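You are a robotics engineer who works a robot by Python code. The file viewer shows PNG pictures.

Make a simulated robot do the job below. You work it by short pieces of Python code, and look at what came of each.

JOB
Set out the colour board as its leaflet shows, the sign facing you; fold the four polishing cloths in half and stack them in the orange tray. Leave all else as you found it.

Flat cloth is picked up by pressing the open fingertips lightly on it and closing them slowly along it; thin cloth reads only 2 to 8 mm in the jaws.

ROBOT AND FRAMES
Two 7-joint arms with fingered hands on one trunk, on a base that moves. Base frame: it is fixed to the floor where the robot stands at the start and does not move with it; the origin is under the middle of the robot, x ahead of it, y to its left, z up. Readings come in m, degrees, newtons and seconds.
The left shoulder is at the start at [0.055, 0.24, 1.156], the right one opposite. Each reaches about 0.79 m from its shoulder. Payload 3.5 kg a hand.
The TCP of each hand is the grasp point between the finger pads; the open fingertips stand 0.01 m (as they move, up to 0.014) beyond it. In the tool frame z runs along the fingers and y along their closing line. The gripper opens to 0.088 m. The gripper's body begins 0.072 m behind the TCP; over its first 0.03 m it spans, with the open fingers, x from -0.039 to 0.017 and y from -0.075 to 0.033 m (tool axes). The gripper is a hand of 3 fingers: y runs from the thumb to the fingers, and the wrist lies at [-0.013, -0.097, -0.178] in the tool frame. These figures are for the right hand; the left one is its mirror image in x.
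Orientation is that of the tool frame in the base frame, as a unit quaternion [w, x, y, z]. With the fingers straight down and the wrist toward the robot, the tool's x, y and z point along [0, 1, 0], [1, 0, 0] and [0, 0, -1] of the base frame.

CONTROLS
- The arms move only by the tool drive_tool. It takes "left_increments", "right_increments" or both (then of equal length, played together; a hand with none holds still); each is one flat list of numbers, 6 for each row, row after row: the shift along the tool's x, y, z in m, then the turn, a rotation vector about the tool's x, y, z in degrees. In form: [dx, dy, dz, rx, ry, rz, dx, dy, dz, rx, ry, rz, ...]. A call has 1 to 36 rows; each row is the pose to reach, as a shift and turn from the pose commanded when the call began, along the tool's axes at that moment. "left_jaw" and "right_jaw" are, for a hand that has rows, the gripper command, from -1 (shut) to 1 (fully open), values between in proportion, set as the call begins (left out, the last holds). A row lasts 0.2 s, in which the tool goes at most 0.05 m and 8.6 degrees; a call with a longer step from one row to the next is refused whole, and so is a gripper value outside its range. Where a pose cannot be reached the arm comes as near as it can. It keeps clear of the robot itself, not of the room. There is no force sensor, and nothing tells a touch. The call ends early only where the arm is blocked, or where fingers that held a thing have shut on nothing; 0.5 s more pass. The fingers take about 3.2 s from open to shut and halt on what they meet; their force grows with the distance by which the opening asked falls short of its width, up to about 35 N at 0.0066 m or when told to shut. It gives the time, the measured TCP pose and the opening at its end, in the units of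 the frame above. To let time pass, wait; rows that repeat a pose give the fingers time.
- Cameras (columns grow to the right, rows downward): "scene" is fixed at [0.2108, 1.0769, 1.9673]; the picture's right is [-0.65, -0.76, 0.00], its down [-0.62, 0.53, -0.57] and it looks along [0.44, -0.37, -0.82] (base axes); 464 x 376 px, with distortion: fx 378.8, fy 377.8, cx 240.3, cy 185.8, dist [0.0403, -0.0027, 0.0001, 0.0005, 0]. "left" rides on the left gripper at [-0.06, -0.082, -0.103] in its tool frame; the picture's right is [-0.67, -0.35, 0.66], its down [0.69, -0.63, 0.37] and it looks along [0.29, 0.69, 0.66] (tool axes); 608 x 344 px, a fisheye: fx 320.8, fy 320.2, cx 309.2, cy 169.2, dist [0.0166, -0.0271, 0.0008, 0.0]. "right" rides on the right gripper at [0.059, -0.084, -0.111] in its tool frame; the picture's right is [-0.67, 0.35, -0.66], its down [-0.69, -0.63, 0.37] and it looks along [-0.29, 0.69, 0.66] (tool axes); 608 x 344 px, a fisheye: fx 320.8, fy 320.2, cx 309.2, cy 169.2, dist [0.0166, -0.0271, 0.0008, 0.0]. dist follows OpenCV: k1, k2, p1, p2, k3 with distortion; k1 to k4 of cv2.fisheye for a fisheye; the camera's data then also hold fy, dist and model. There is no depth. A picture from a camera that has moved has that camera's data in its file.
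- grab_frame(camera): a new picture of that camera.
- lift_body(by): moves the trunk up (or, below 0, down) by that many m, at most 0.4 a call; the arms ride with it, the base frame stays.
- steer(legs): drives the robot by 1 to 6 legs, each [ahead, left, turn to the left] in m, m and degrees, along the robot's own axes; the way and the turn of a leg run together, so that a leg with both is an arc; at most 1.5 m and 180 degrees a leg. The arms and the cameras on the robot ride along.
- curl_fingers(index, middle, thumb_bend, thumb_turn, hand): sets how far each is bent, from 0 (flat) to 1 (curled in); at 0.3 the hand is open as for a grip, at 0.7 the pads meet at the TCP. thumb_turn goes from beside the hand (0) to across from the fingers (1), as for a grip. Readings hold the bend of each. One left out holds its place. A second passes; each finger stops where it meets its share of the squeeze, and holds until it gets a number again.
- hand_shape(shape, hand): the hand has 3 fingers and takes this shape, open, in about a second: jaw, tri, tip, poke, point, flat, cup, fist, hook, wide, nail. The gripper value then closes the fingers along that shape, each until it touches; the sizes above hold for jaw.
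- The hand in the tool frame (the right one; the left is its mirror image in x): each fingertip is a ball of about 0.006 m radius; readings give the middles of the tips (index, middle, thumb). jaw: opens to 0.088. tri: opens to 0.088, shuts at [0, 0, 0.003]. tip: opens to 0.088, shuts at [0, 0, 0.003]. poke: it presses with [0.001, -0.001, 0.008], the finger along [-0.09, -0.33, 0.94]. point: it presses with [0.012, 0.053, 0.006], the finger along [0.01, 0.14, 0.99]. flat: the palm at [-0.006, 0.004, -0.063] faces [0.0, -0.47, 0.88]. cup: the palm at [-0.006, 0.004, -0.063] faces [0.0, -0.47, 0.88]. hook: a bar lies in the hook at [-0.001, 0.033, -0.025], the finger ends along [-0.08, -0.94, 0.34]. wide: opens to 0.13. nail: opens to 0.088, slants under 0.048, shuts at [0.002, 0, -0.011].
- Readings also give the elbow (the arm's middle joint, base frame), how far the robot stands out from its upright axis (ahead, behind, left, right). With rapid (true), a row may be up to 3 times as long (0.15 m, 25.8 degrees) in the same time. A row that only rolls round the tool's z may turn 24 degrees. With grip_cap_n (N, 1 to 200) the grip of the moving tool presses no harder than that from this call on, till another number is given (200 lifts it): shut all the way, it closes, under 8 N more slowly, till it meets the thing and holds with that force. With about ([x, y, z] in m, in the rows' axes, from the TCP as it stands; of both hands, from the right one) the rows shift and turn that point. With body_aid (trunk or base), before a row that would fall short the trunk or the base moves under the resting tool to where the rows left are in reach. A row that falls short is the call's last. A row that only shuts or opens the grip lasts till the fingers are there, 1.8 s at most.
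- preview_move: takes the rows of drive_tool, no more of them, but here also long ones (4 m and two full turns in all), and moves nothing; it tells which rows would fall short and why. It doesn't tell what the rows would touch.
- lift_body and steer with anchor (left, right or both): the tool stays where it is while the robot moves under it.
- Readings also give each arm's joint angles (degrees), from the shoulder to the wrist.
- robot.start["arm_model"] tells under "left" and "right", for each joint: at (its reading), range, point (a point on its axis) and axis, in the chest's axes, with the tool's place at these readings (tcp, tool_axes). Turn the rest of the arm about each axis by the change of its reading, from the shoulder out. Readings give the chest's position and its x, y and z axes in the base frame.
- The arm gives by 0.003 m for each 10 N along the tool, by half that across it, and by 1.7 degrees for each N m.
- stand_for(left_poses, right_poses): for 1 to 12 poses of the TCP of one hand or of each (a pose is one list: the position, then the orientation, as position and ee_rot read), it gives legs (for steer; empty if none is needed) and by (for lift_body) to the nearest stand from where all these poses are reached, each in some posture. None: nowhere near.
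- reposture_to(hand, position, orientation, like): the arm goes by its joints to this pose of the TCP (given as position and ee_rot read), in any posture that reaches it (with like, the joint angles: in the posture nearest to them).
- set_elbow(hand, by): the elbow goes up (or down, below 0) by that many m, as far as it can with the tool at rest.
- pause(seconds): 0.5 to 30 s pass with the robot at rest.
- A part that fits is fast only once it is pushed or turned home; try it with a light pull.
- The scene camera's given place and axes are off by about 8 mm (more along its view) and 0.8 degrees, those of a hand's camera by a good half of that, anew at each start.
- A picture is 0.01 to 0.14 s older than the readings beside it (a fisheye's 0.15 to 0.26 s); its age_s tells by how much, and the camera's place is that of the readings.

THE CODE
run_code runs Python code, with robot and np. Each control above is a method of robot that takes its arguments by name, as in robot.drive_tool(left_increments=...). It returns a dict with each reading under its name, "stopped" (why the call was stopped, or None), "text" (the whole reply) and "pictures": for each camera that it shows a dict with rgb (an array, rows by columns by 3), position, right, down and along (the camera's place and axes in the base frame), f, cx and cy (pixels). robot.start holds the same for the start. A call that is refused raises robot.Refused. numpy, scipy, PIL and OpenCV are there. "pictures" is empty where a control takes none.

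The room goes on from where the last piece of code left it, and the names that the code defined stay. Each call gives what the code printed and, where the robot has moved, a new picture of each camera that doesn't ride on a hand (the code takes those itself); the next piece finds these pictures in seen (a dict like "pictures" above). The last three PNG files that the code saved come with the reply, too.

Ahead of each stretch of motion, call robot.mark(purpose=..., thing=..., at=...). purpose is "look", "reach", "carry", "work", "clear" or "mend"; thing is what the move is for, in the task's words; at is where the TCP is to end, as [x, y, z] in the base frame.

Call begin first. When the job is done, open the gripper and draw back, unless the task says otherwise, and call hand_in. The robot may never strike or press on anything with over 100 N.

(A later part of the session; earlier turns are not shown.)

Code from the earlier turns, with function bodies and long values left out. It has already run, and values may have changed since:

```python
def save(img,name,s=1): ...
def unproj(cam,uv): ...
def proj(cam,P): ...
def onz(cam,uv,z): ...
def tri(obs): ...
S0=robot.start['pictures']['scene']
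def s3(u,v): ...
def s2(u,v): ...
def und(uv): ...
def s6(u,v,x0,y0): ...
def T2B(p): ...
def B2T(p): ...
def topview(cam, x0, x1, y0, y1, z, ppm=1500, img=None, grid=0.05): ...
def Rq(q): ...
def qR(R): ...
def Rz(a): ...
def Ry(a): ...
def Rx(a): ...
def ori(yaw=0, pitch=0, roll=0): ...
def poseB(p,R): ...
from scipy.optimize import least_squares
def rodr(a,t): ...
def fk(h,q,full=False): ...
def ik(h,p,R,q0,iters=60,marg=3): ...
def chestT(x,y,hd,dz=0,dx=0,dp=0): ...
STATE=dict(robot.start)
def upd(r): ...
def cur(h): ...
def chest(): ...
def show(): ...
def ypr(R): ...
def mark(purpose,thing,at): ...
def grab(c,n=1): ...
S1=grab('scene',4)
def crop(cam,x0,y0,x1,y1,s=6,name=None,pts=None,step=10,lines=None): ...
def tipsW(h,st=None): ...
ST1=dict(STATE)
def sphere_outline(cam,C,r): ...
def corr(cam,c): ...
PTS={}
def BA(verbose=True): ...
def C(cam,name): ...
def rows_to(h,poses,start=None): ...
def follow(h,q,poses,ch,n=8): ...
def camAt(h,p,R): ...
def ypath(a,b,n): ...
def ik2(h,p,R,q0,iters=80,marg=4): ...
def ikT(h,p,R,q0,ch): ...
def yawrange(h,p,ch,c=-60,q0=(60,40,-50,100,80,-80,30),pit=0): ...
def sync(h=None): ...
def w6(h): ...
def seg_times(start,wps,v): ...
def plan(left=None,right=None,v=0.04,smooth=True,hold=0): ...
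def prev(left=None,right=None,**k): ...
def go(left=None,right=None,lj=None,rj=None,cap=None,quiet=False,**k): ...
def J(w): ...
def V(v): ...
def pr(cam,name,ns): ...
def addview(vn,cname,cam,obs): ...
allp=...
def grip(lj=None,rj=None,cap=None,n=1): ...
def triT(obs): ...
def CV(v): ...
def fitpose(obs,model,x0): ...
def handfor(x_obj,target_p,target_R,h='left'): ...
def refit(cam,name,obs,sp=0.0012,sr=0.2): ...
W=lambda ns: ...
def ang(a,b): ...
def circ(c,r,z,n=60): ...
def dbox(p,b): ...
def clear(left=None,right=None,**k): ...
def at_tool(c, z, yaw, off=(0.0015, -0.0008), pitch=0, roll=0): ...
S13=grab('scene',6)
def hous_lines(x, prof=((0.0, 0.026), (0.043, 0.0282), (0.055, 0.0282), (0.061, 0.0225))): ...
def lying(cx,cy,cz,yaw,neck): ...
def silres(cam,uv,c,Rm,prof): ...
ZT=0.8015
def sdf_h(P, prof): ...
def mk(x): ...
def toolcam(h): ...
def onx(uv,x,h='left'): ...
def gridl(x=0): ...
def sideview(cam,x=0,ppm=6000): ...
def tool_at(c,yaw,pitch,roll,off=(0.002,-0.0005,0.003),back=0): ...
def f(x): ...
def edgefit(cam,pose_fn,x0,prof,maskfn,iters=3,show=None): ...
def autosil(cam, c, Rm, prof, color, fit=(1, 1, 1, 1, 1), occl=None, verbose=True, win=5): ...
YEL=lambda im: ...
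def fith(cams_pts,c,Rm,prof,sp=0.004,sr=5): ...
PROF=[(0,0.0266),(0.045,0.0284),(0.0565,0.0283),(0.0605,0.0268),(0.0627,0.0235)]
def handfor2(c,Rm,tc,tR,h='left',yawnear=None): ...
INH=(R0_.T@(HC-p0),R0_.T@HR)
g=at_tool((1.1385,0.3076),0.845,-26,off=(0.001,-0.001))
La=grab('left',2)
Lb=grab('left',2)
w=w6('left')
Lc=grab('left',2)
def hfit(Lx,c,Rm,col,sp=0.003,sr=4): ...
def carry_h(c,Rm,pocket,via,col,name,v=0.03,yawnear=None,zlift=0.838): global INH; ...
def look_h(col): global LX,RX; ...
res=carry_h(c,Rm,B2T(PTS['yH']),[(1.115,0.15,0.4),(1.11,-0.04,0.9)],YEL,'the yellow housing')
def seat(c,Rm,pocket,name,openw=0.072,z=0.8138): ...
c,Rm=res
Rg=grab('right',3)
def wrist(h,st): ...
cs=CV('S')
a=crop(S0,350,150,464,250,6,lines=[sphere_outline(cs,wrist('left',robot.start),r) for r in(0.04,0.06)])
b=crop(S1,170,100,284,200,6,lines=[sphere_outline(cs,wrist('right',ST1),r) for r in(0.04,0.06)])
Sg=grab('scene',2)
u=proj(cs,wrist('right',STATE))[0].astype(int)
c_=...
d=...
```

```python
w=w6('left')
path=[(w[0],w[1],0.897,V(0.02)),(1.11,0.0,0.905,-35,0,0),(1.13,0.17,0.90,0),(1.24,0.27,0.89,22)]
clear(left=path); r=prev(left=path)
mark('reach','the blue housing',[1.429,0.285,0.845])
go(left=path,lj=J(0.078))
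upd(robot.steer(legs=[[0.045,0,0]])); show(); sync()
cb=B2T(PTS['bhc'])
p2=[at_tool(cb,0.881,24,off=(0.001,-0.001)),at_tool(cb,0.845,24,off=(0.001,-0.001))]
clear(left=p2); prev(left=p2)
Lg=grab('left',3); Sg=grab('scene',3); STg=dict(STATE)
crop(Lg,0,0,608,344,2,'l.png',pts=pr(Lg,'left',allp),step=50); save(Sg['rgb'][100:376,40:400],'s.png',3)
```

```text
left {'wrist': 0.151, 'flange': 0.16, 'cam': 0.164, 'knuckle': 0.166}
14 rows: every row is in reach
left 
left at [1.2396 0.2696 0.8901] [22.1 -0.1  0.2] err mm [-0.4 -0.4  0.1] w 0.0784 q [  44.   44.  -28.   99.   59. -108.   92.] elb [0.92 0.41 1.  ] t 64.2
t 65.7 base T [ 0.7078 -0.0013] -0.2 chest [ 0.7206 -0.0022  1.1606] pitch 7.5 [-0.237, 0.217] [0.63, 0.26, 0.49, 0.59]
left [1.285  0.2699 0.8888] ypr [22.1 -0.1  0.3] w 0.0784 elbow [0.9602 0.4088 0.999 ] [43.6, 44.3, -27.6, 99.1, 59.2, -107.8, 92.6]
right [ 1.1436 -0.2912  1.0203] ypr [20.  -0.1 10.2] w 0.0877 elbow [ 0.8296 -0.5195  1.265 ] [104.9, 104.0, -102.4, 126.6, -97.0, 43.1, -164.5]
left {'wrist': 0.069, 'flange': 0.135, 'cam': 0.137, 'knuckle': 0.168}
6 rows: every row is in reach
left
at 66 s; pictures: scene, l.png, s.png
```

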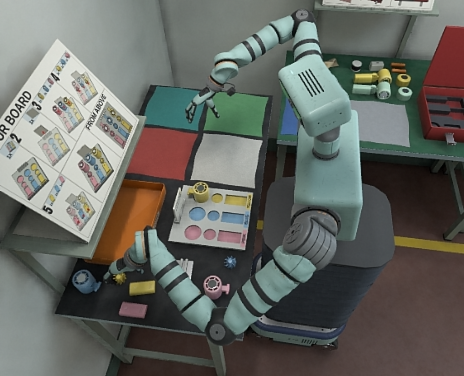

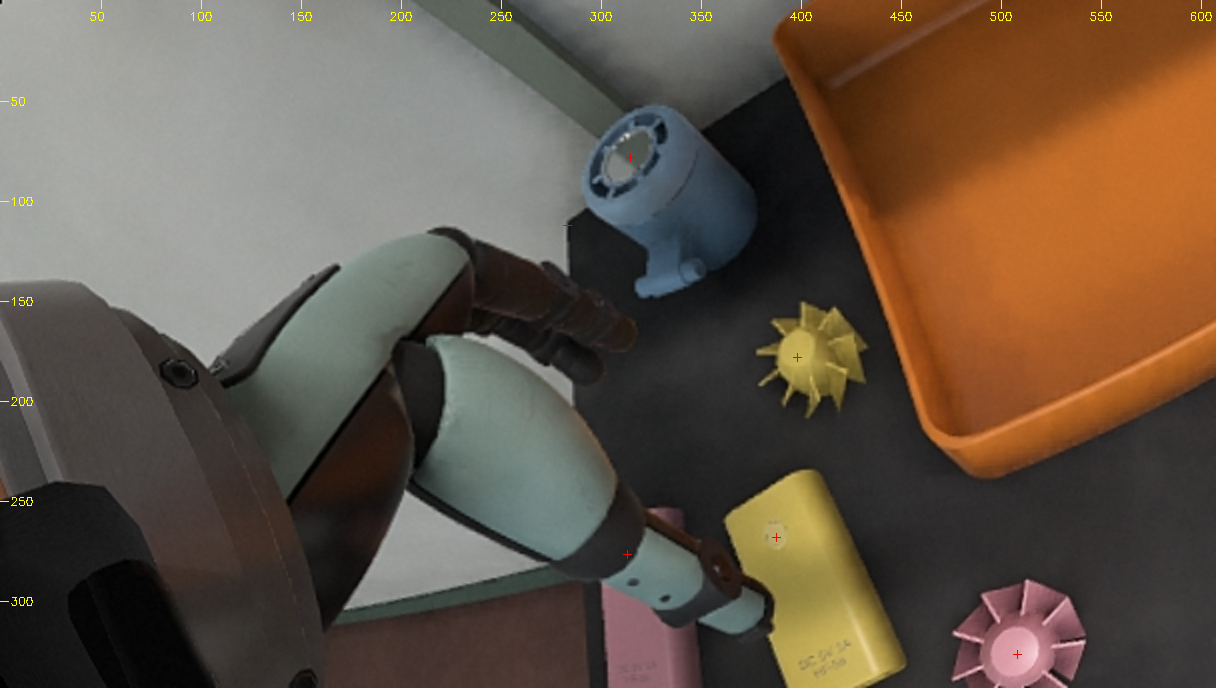

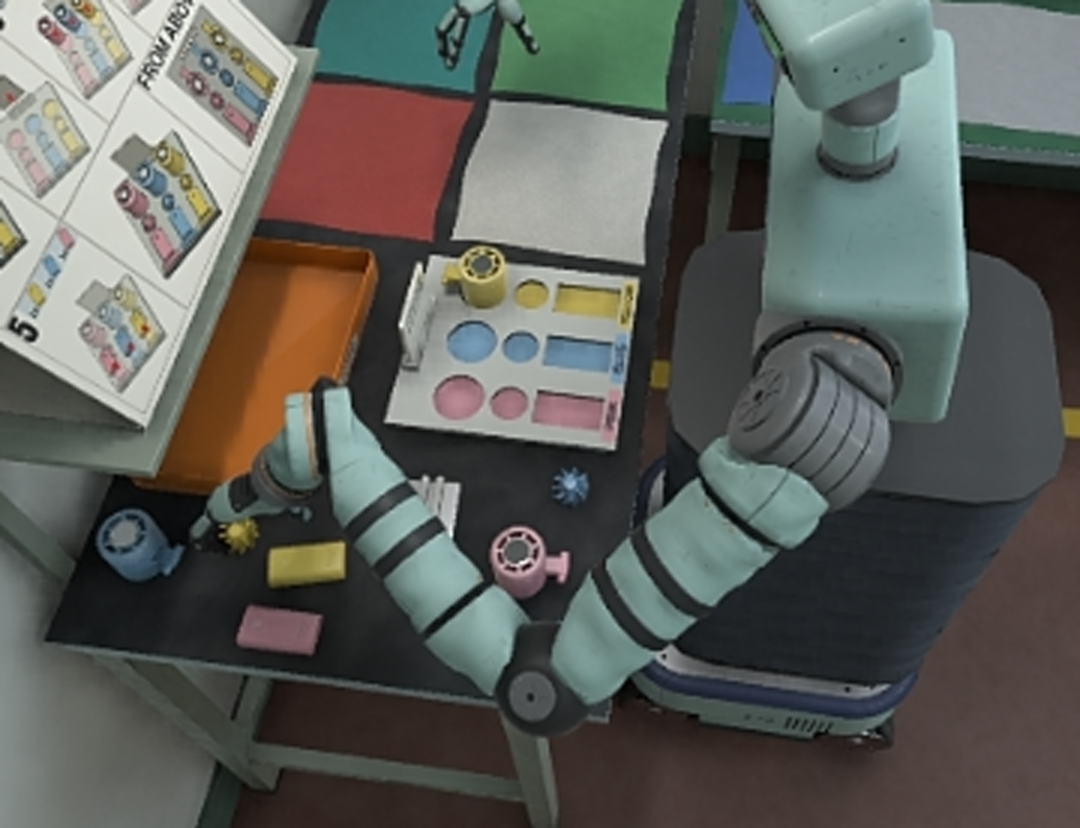

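```python
BLU=lambda im:im[...,2]-im[...,0]
PNK=lambda im:im[...,0]-im[...,1]
c,Rm,pts=hfit(Lg,np.array([cb[0],cb[1],ZT+0.0003]),Rz(169),BLU,0.002,0.3)
def azline(cam,uvs):
    d=B2T(unproj(cam,uvs)); a=np.arctan2(d[:,1],d[:,0]); return B2T(cam['position'])[:2],a
def isect(o1,a1,o2,a2):
    d1=np.array([np.cos(a1),np.sin(a1)]); d2=np.array([np.cos(a2),np.sin(a2)]); t=np.linalg.solve(np.c_[d1,-d2],o2-o1); return o1+t[0]*d1
o1,a1=azline(C(Lg,'left'),[(207,0),(298,68),(247,0),(313,55)]); o2,a2=azline(CV('S'),[s3(25,770),s3(185,905),s3(75,762),s3(195,868)])
print(np.degrees(a1),np.degrees(a2)); print(isect(o1,a1.mean(),o2,a2.mean()),isect(o1,a1[:2].mean(),o2,a2[:2].mean()),isect(o1,a1[2:].mean(),o2,a2[2:].mean()))
crop(Lg,260,30,400,170,7,'l.png',pts=pts,lines=[proj(C(Lg,'left'),l) for l in hous_lines((c,Rm),PROF)])
```

```text
n 47 med res 0.39 bottom [1.4307 0.2861 0.8028] axis [-0.0005 -0.0025  1.    ]
n 48 med res 0.32 bottom [1.4317 0.2866 0.8021] axis [-0.0004 -0.0078  1.    ]
[27.1231 27.1217 22.9884 23.1419] [-28.081  -28.203  -30.403  -30.7425]
[1.5123 0.3169] [1.5167 0.3319] [1.5068 0.3024]
at 66 s; pictures: l.png
```

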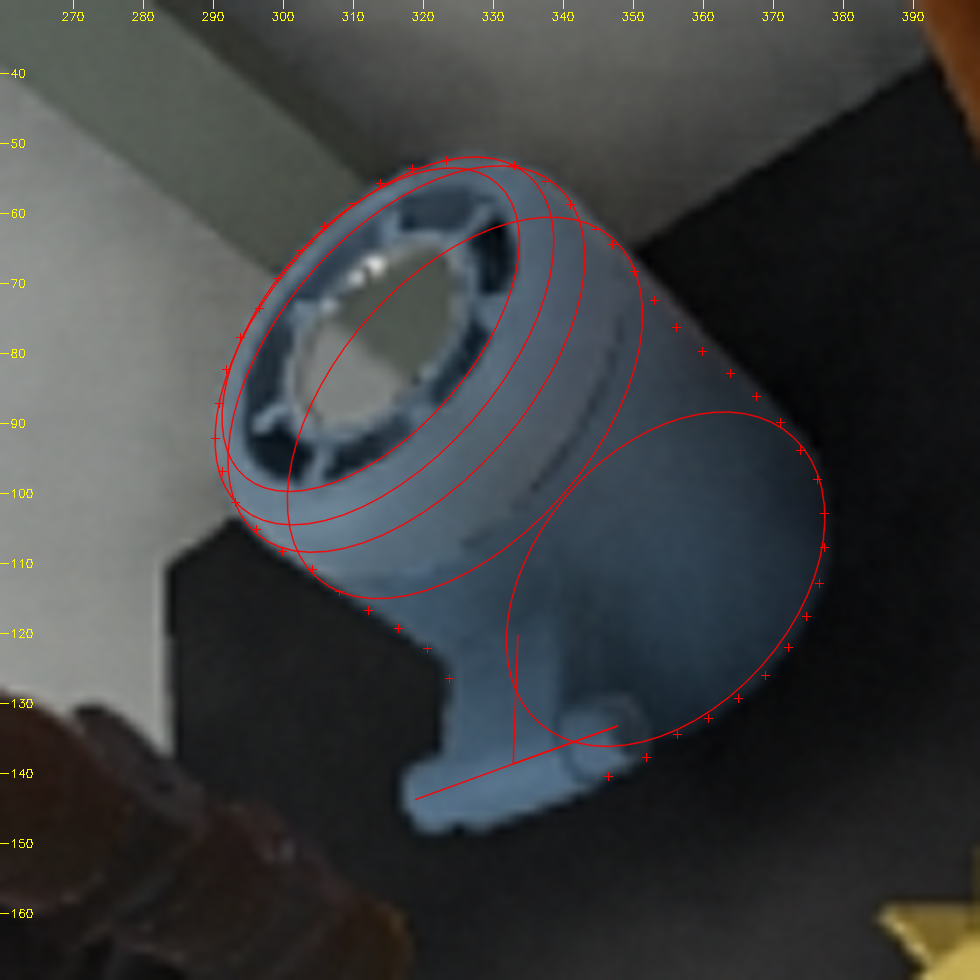

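```python
cb=np.array([1.431,0.2858])
mark('reach','the blue housing',[cb[0],cb[1],0.845])
go(left=[at_tool(cb,0.880,24,off=(0.001,-0.001))],lj=J(0.074),v=0.03); show()
Lh=grab('left',4)
c,Rm,pts=hfit(Lh,np.array([cb[0],cb[1],ZT+0.0003]),Rz(168),BLU,0.002,0.3)
crop((255*(Lh['rgb']/255.)**0.7).astype(np.uint8),220,100,480,344,4,'l.png',pts=pts,lines=[proj(C(Lh,'left'),l) for l in hous_lines((c,Rm),PROF)],step=20)
```

```text
left at [1.4309 0.2853 0.8812] [24.1  0.  -0.2] err mm [-1.4 -0.   1.2] w 0.0728 q [ 69.  30. -33.  42.  48. -76.  65.] elb [1.05 0.31 1.07] t 67.3
t 67.3 base T [ 0.7074 -0.0012] -0.2 chest [ 0.7183 -0.0023  1.1607] pitch 7.4 [-0.237, 0.217] [0.78, 0.26, 0.38, 0.59]
left [1.4309 0.2853 0.8812] ypr [24.1  0.  -0.2] w 0.0728 elbow [1.051  0.3092 1.066 ] [68.7, 30.4, -32.8, 42.4, 48.3, -75.8, 65.3]
right [ 1.1413 -0.2913  1.0213] ypr [19.9  0.  10.2] w 0.0877 elbow [ 0.8296 -0.5195  1.265 ] [104.9, 104.1, -102.4, 126.7, -97.0, 43.1, -164.5]
n 49 med res 0.1 bottom [1.43   0.286  0.8031] axis [-0.0076  0.0086  0.9999]
n 51 med res 0.11 bottom [1.43   0.2862 0.8029] axis [-0.0087  0.0115  0.9999]
at 67 s; pictures: scene, l.png
```

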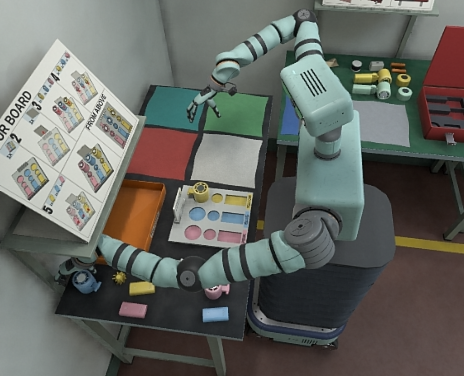

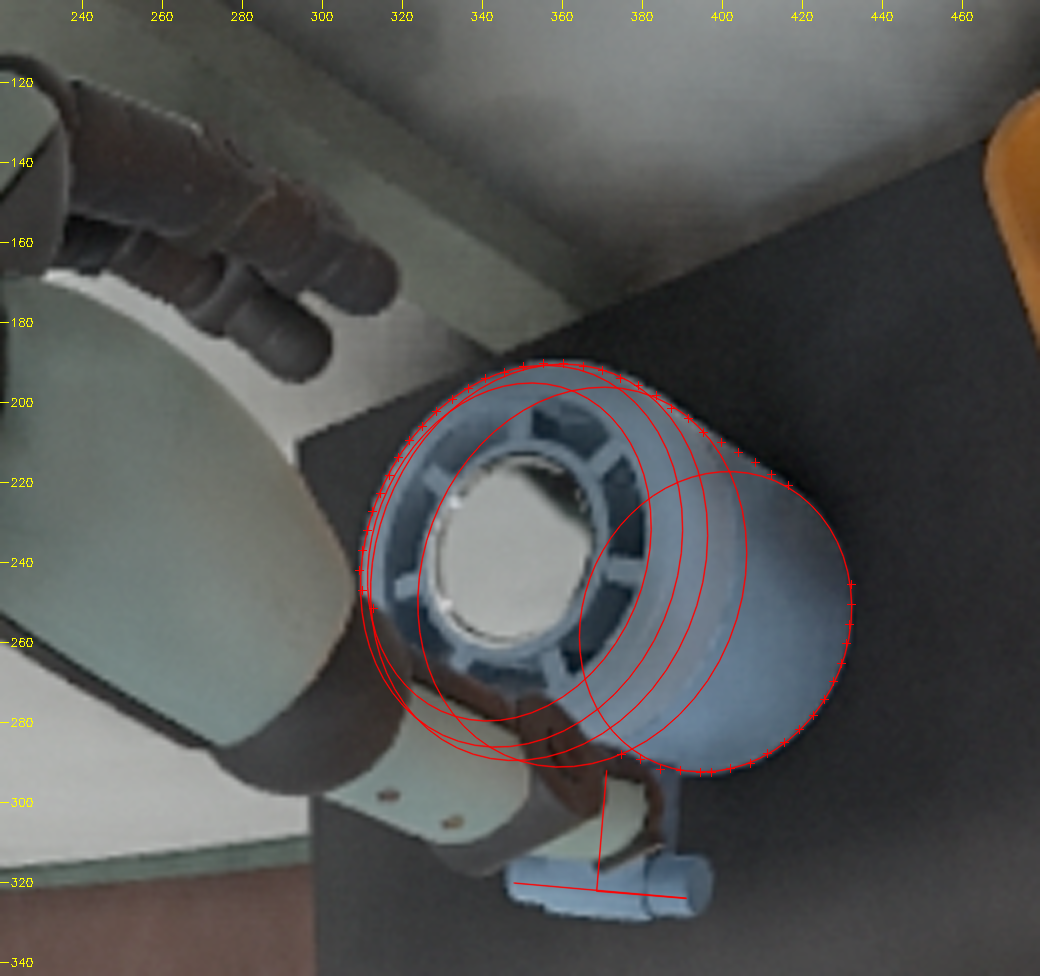

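```python
def pick_h(c,yaw,az,col,name,pocket):
    sync('left')
    g=at_tool(c,0.845,yaw,off=(0.001,-0.001))
    mark('reach',name,g[:3]); go(left=[g],v=0.014)
    grip(lj=-1,cap=7)
    w=w6('left'); mark('carry',name,[pocket[0],pocket[1],0.86])
    go(left=[(w[0],w[1],w[2]+0.009)],v=0.003,smooth=False)
    Lc=grab('left',3); c,Rm,pts=hfit(Lc,np.array([c[0],c[1],ZT+0.009]),Rz(az),col)
    crop((255*(Lc['rgb']/255.)**0.7).astype(np.uint8),240,140,450,344,4,'l.png',pts=pts,lines=[proj(C(Lc,'left'),l) for l in hous_lines((c,Rm),PROF)],step=20)
    return c,Rm
c,Rm=pick_h((1.4297,0.2865),24,170,BLU,'the blue housing',B2T(PTS['bH']))
```

```text
left at [1.4314 0.2857 0.8447] [24.1  0.  -0.2] err mm [ 0.4 -0.3 -0.3] w 0.0728 q [ 68.  28. -34.  36.  45. -68.  63.] elb [1.05 0.3  1.06] t 68.7
left grip w 0.0508 at [1.4313 0.286  0.8451] [24.1  0.  -0.2] tips [[-0.0053, 0.032, 0.0032], [0.0089, 0.0307, 0.0024], [-0.0011, -0.0319, 0.0031]] t 70.4
left at [1.4309 0.2861 0.8541] [24.1  0.  -0.2] err mm [-0.1  0.1  0.1] w 0.0499 q [ 68.  29. -34.  38.  46. -70.  64.] elb [1.05 0.3  1.06] t 71.4
n 43 med res 0.06 bottom [1.431  0.2863 0.812 ] axis [-0.0119  0.0094  0.9999]
n 43 med res 0.07 bottom [1.4311 0.2862 0.8124] axis [-0.0134  0.0131  0.9998]
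at 71 s; pictures: scene, l.png
```

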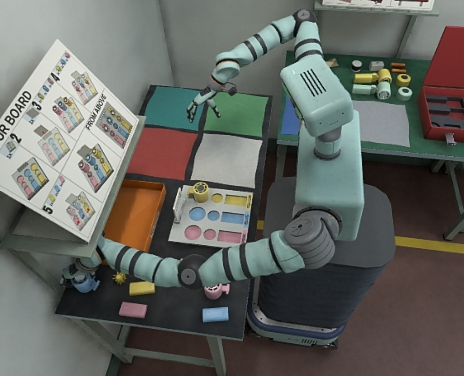

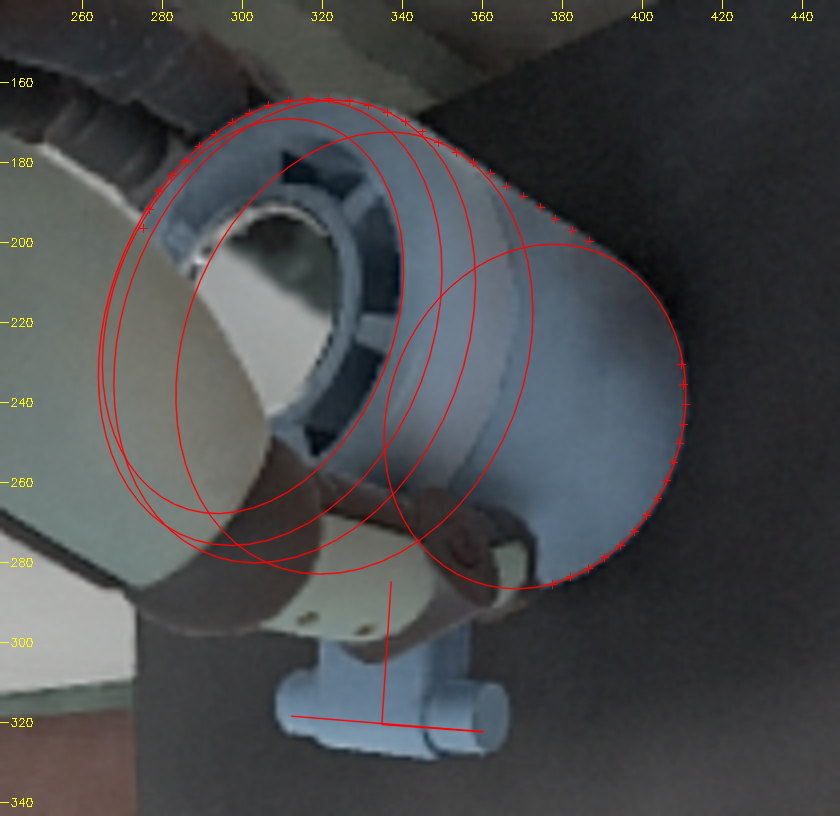

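```python
res=carry_h(c,Rm,B2T(PTS['bH']),[(1.30,0.29,0.12),(1.16,0.25,0.45),(1.11,0.10,0.85)],BLU,'the blue housing',yawnear=-146,zlift=0.835)
```

```text
left {'wrist': 0.076, 'flange': 0.145, 'cam': 0.146, 'knuckle': 0.178}
28 rows: every row is in reach
left 
left at [ 1.1305 -0.0095  0.8677] [-146.5   -0.5    0.9] err mm [-0.5  0.5 -0.4] w 0.0474 q [  66.   22.  -54.   77.  133. -113.  -48.] elb [1.04 0.27 1.03] t 78.0
n 10 med res 0.09 bottom [ 1.1276 -0.0047  0.8227] axis [-0.0433 -0.0467  0.998 ]
n 45 med res 0.08 bottom [ 1.1277 -0.004   0.8229] axis [-0.0658 -0.0281  0.9974]
at 78 s; pictures: scene, l.png, r.png
```

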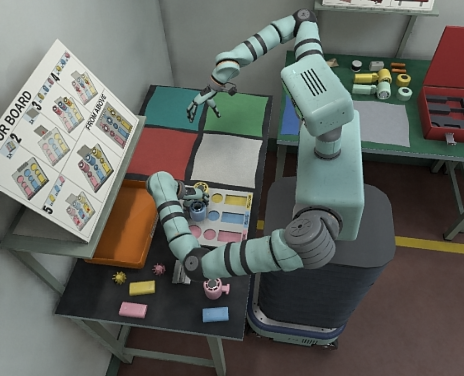

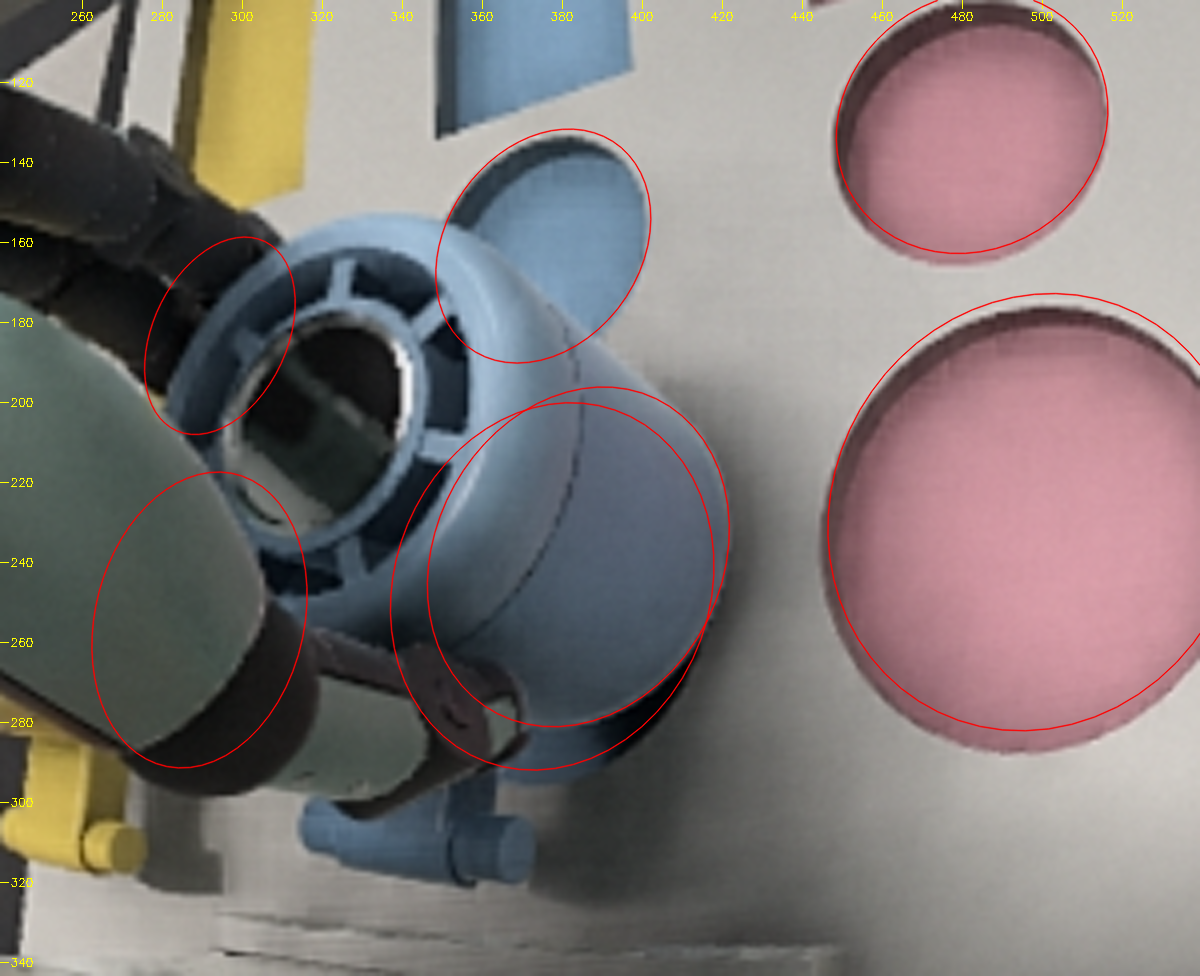

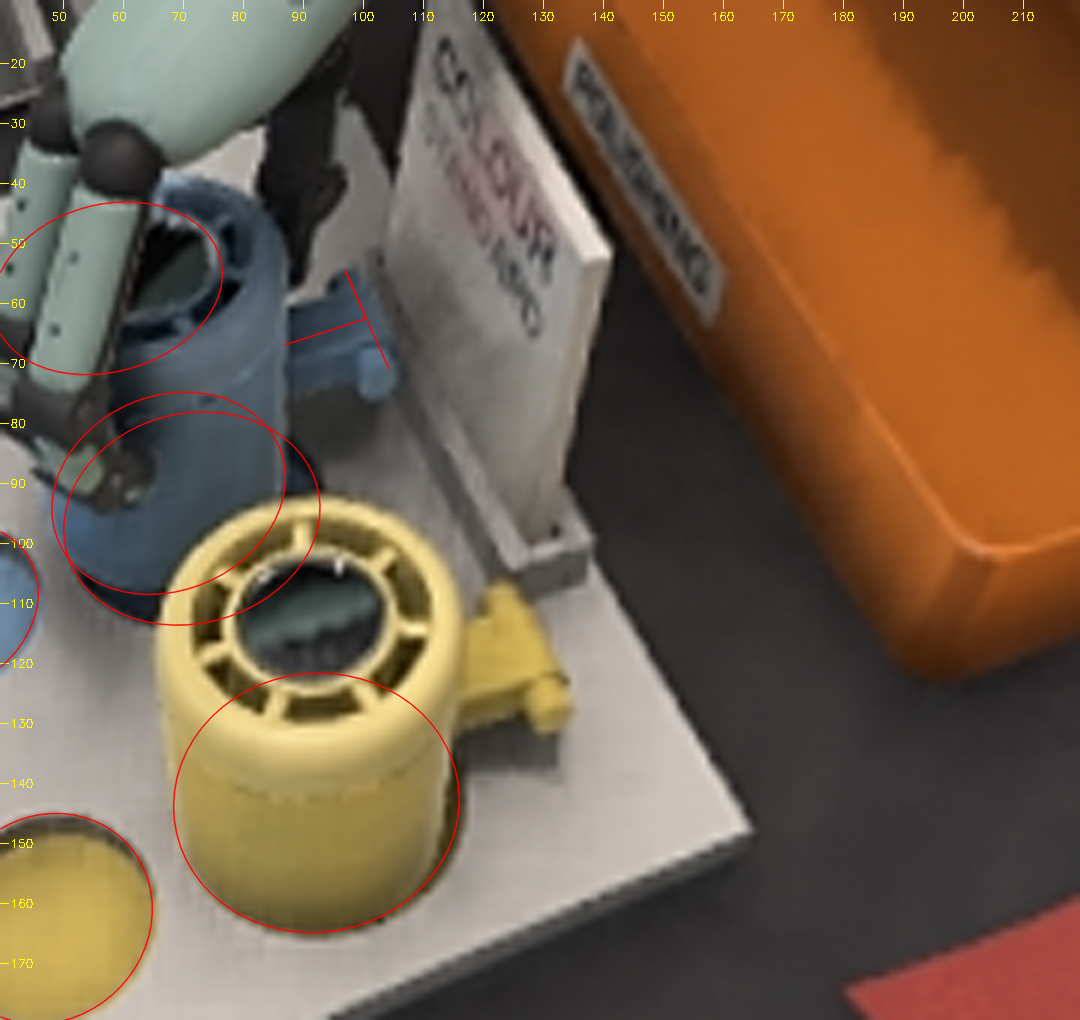

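```python
from scipy.ndimage import map_coordinates
ZB=0.8203
def board_pts():
    P=[];N=[]
    for n,r in[('pH',.029),('bH',.029),('yH',.029),('pW',.0217),('bW',.0217),('yW',.0217)]:
        c=B2T(PTS[n]); t=np.linspace(0,2*np.pi,28,endpoint=False); u=np.c_[np.cos(t),np.sin(t),0*t]
        P.append(np.r_[c[:2],ZB]+r*u); N.append(u)
    for y in YC:
        for s in np.linspace(-0.034,0.034,9):
            for sg in(1,-1): P.append([[XC+s,y+0.007*s+sg*0.0212,ZB]]); N.append([[0,sg,0]])
        for s in np.linspace(-0.016,0.016,5): P.append([[XC+0.0392,y+s,ZB]]); N.append([[1,0,0]])
    return np.vstack(P),np.vstack(N)
XC=0.5*(B2T(PTS['pcBL'])[0]+B2T(PTS['pcFL'])[0])-0.0006; YC=[0.5*(B2T(PTS['pcBL'])[1]+B2T(PTS['pcBR'])[1]),B2T(PTS['bcBL'])[1]-0.0212,0.5*(B2T(PTS['ycBL'])[1]+B2T(PTS['ycBR'])[1])]
print(XC,YC)
def regboard(cam,name,mask=None,verbose=True):
    c0=C(cam,name); P,N=board_pts(); im=cam['rgb'].astype(float); d=np.zeros(6)
    for it,win in enumerate((7,3.5)):
        cc=corr(c0,d); uv=proj(cc,T2B(P)); 
        Tg=np.c_[-N[:,1],N[:,0],0*N[:,0]]; tg=proj(cc,T2B(P+0.001*Tg))-uv; n2=np.c_[tg[:,1],-tg[:,0]]; n2/=np.linalg.norm(n2,axis=1,keepdims=True)
        n2*=np.sign(((proj(cc,T2B(P+0.001*N))-uv)*n2).sum(1))[:,None]
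        o=np.arange(-win,win+.01,0.25); keep=[];obs=[]
        for i,(q,n) in enumerate(zip(uv,n2)):
            xy=q+o[:,None]*n
            if xy.min()<2 or xy[:,0].max()>605 or xy[:,1].max()>341: continue
            if mask is not None and mask(q): continue
            v=np.stack([map_coordinates(im[...,k],[xy[:,1],xy[:,0]],order=1) for k in range(3)],1); b=v[-4:].mean(0)
            if b.min()<90 or b.max()-b.min()>22 or np.abs(v[-6:]-b).max()>10: continue
            e=np.linalg.norm(v-b,axis=1)
            if e.max()<35: continue
            k0=np.where(e>28)[0].max(); pk=e[max(k0-7,0):k0+1].max(); k=np.where(e>pk/2)[0].max()
            if k>=len(o)-3 or k<2: continue
            keep.append(i); obs.append(xy[k]+0.25*n*(e[k]-pk/2)/max(e[k]-e[k+1],1e-6))
        keep=np.array(keep); obs=np.array(obs)
        f=lambda d:np.r_[((proj(corr(c0,d),T2B(P[keep]))-obs)*n2[keep]).sum(1)/0.4,3*d[:3]/0.0015,3*d[3:]/np.radians(0.25)]
        s=least_squares(f,d,x_scale=0.001,loss='soft_l1'); d=s.x
    if verbose: print('reg n',len(keep),'med',np.median(np.abs(s.fun[:-6]))*0.4,(d[:3]*1000).round(1),np.degrees(d[3:]).round(2))
    return corr(c0,d),obs
def hfitc(cam,c,Rm,col,sp=0.003,sr=4,n=2):
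    for it in range(n):
        pts=autosil(cam,c,Rm,PROF,col); c,Rm=fith([(cam,pts)],c,Rm,PROF,sp,sr)
    return c,Rm,pts
LX2=grab('left',3); print('moved since',(np.abs(LX2['rgb'].astype(int)-LX['rgb']).max(2)>30).sum())
camL,ob=regboard(LX2,'left'); c,Rm=res
c,Rm,pts=hfitc(camL,c,Rm,BLU)
pk=[circ(B2T(PTS[n]),r,0.8203) for n,r in[('pH',.029),('bH',.029),('yH',.029),('pW',.0217),('bW',.0217),('yW',.0217)]]
crop(LX2,240,100,540,344,4,'l.png',lines=[proj(camL,l) for l in hous_lines((c,Rm),PROF)+pk],pts=np.vstack([ob,pts]),step=20); print(STATE['left_fingertips'])
```

```text
1.0042179383135168 [np.float64(0.06546647718613666), np.float64(-0.010451429240126703), np.float64(-0.08659367185288906)]
moved since 0
reg n 139 med 0.20576468366439837 [ 2.2 -0.9  0.7] [ 0.18 -0.33 -0.21]
n 47 med res 0.1 bottom [ 1.1263 -0.0033  0.8222] axis [-0.0696 -0.0272  0.9972]
n 45 med res 0.11 bottom [ 1.126  -0.0033  0.8221] axis [-0.0695 -0.0176  0.9974]
[[-0.0055, 0.0326, 0.0034], [0.0102, 0.0281, 0.0029], [-0.0004, -0.0318, 0.0024]]
at 78 s; pictures: l.png
```

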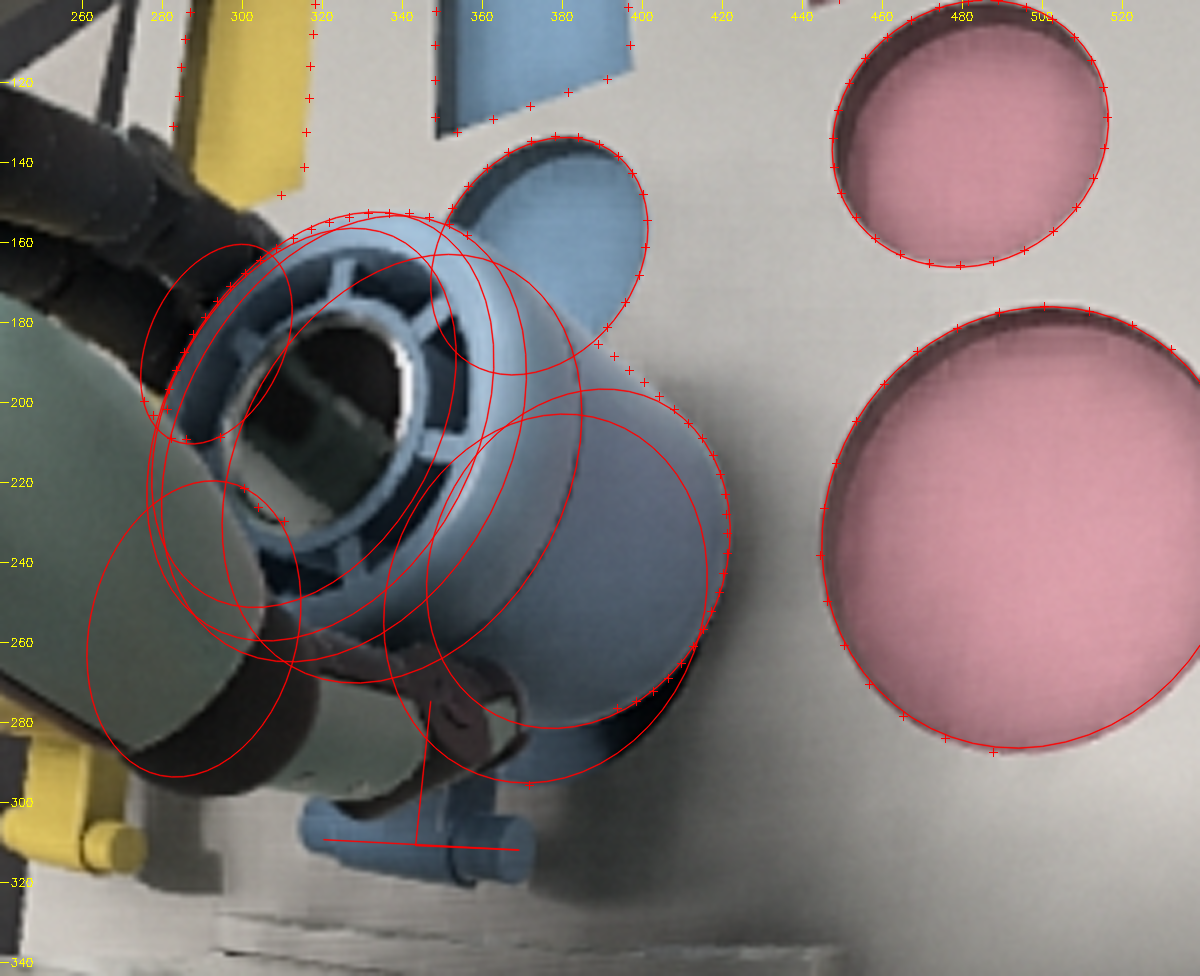

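```python
w=w6('left'); d=B2T(PTS['bH'])[:2]-c[:2]; print(d)
go(left=[(w[0]+d[0]*0.5,w[1]+d[1]*0.5,w[2]+0.002),(w[0]+d[0],w[1]+d[1],w[2]+0.001),(w[0]+d[0],w[1]+d[1],w[2]-0.0062)],v=0.005,smooth=False)
LX=grab('left',3); RX=grab('right',3); print(STATE['left_fingertips'])
camL,ob=regboard(LX,'left'); c,Rm,pts=hfitc(camL,c+[d[0],d[1],-0.006],Rm,BLU,n=3)
crop(LX,240,100,540,344,4,'l.png',lines=[proj(camL,l) for l in hous_lines((c,Rm),PROF)[:1]+pk],step=20); crop(RX,20,10,200,180,6,'r.png')
```

```text
[ 0.0053 -0.0071]
left at [ 1.1354 -0.0163  0.8627] [-146.6   -0.3    0.9] err mm [-0.9  0.7  0.8] w 0.0474 q [  67.   21.  -54.   74.  133. -113.  -49.] elb [1.05 0.26 1.03] t 79.0
[[-0.0055, 0.0326, 0.0034], [0.0102, 0.0281, 0.0029], [-0.0004, -0.0318, 0.0024]]
reg n 154 med 0.2523340961063511 [ 0.2 -0.7 -1.4] [ 0.22 -0.25 -0.28]
n 50 med res 0.23 bottom [ 1.131  -0.0079  0.8198] axis [-0.0385 -0.0346  0.9987]
n 51 med res 0.27 bottom [ 1.131  -0.0072  0.8208] axis [-0.0214 -0.035   0.9992]
n 52 med res 0.25 bottom [ 1.1315 -0.007   0.8213] axis [-0.0227 -0.0241  0.9995]
at 79 s; pictures: scene, l.png, r.png
```

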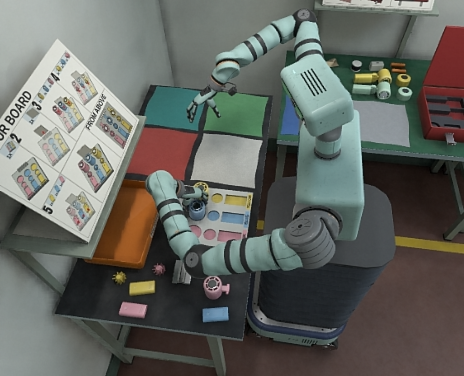

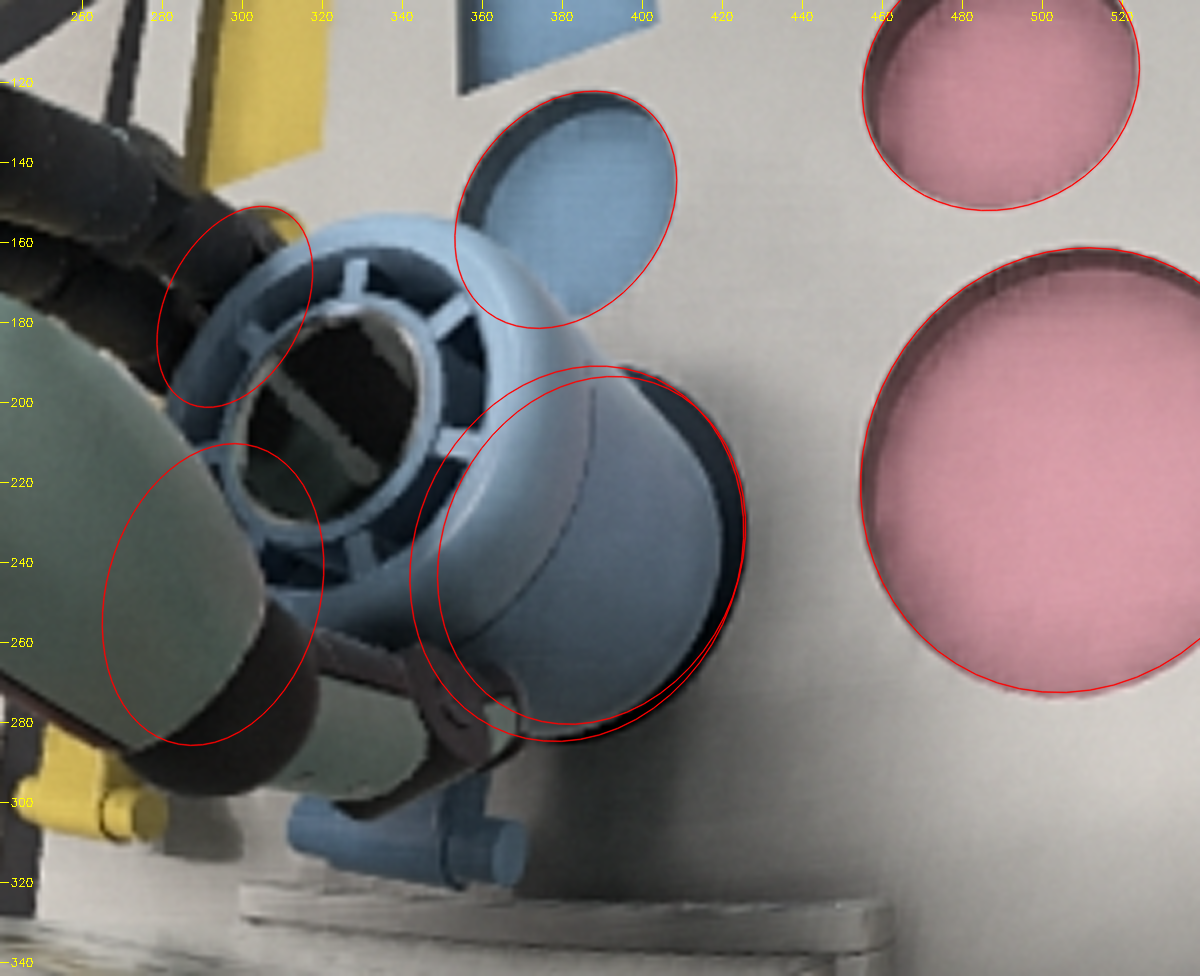

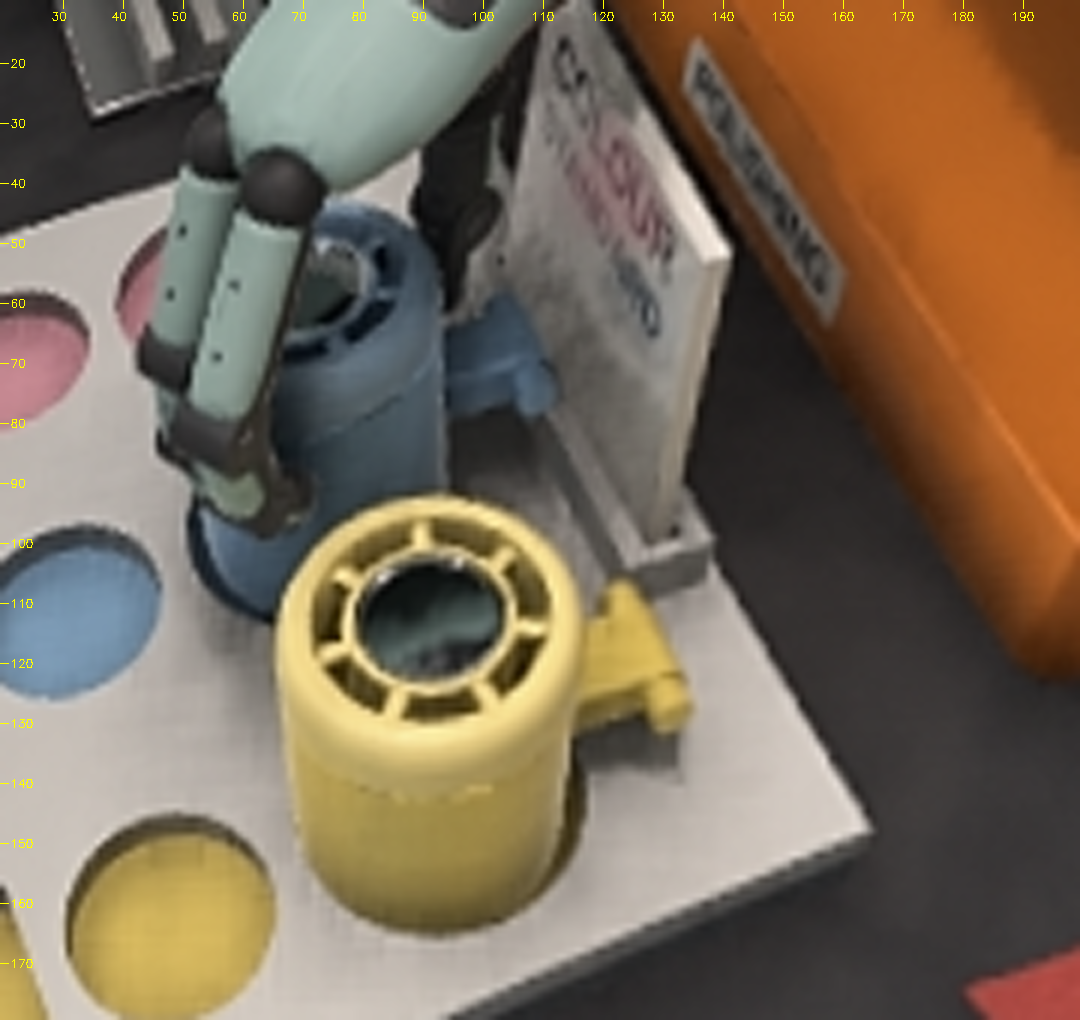

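```python
top=pts[(pts[:,1]<195)&(pts[:,0]<352)]
foot=np.array([(398,196),(411,209),(418.5,225),(420,240),(415,257),(403,271),(388,279),(378,280.5),(390,188),(376,171),(366,161)])
c2,R2=fith([(camL,np.vstack([top,foot]))],np.array([1.1313,-0.0104,0.8165]),Rm,PROF,0.004,5)
im=(255*(LX['rgb']/255.)**0.7).astype(np.uint8)
crop(im,270,140,440,330,6,'l.png',lines=[proj(camL,l) for l in hous_lines((c2,R2),PROF)+pk[1:2]],pts=foot,step=20)
```

```text
n 28 med res 0.15 bottom [ 1.1321 -0.0125  0.8188] axis [-0.074   0.0465  0.9962]
at 79 s; pictures: l.png
```

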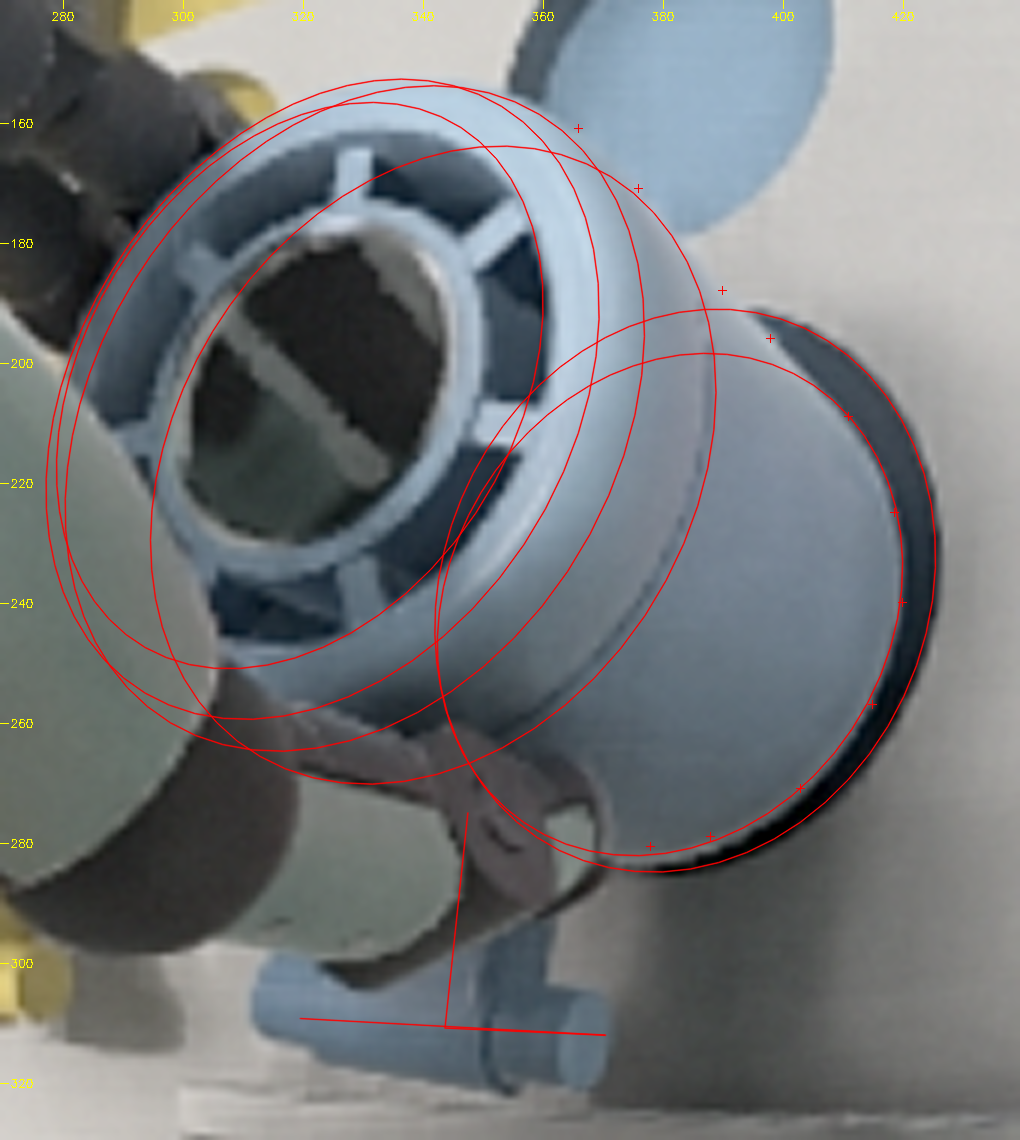

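```python
w=w6('left')
go(left=[(w[0]-0.0012,w[1]+0.002,w[2]-0.001),(w[0]-0.0012,w[1]+0.002,w[2]-0.003)],v=0.002,smooth=False)
mark('clear','the blue housing',[w[0],w[1],0.9]); grip(lj=J(0.066))
LX=grab('left',3); RX=grab('right',3)
camL,ob=regboard(LX,'left'); camR,_=regboard(RX,'right')
H0=(np.r_[B2T(PTS['bH'])[:2],0.8143],Rz(0)); HY=(np.r_[B2T(PTS['yH'])[:2],0.8143],Rz(0))
crop(LX,240,100,540,344,4,'l.png',lines=[proj(camL,l) for l in hous_lines(H0,PROF)],step=20); crop(RX,20,10,200,180,6,'r.png',lines=[proj(camR,l) for l in hous_lines(H0,PROF)[2:]+hous_lines(HY,PROF)[2:]])
```

```text
left at [ 1.1346 -0.0155  0.8604] [-146.5   -0.4    1. ] err mm [-0.5 -0.4  1.5] w 0.0468 q [  66.   21.  -54.   75.  132. -113.  -49.] elb [1.04 0.26 1.03] t 79.8
left grip w 0.0642 at [ 1.1342 -0.0141  0.8582] [-146.5   -0.5    0.9] tips [[-0.0044, 0.039, 0.0044], [0.0103, 0.0379, 0.0033], [-0.0002, -0.0402, 0.0016]] t 81.1
reg n 146 med 0.20179053348685275 [ 1.  -0.6  0.3] [ 0.09 -0.07 -0.17]
reg n 130 med 0.1478170913072223 [-0.8 -0.5  0.1] [ 0.07 -0.02 -0.05]
at 81 s; pictures: scene, l.png, r.png
```

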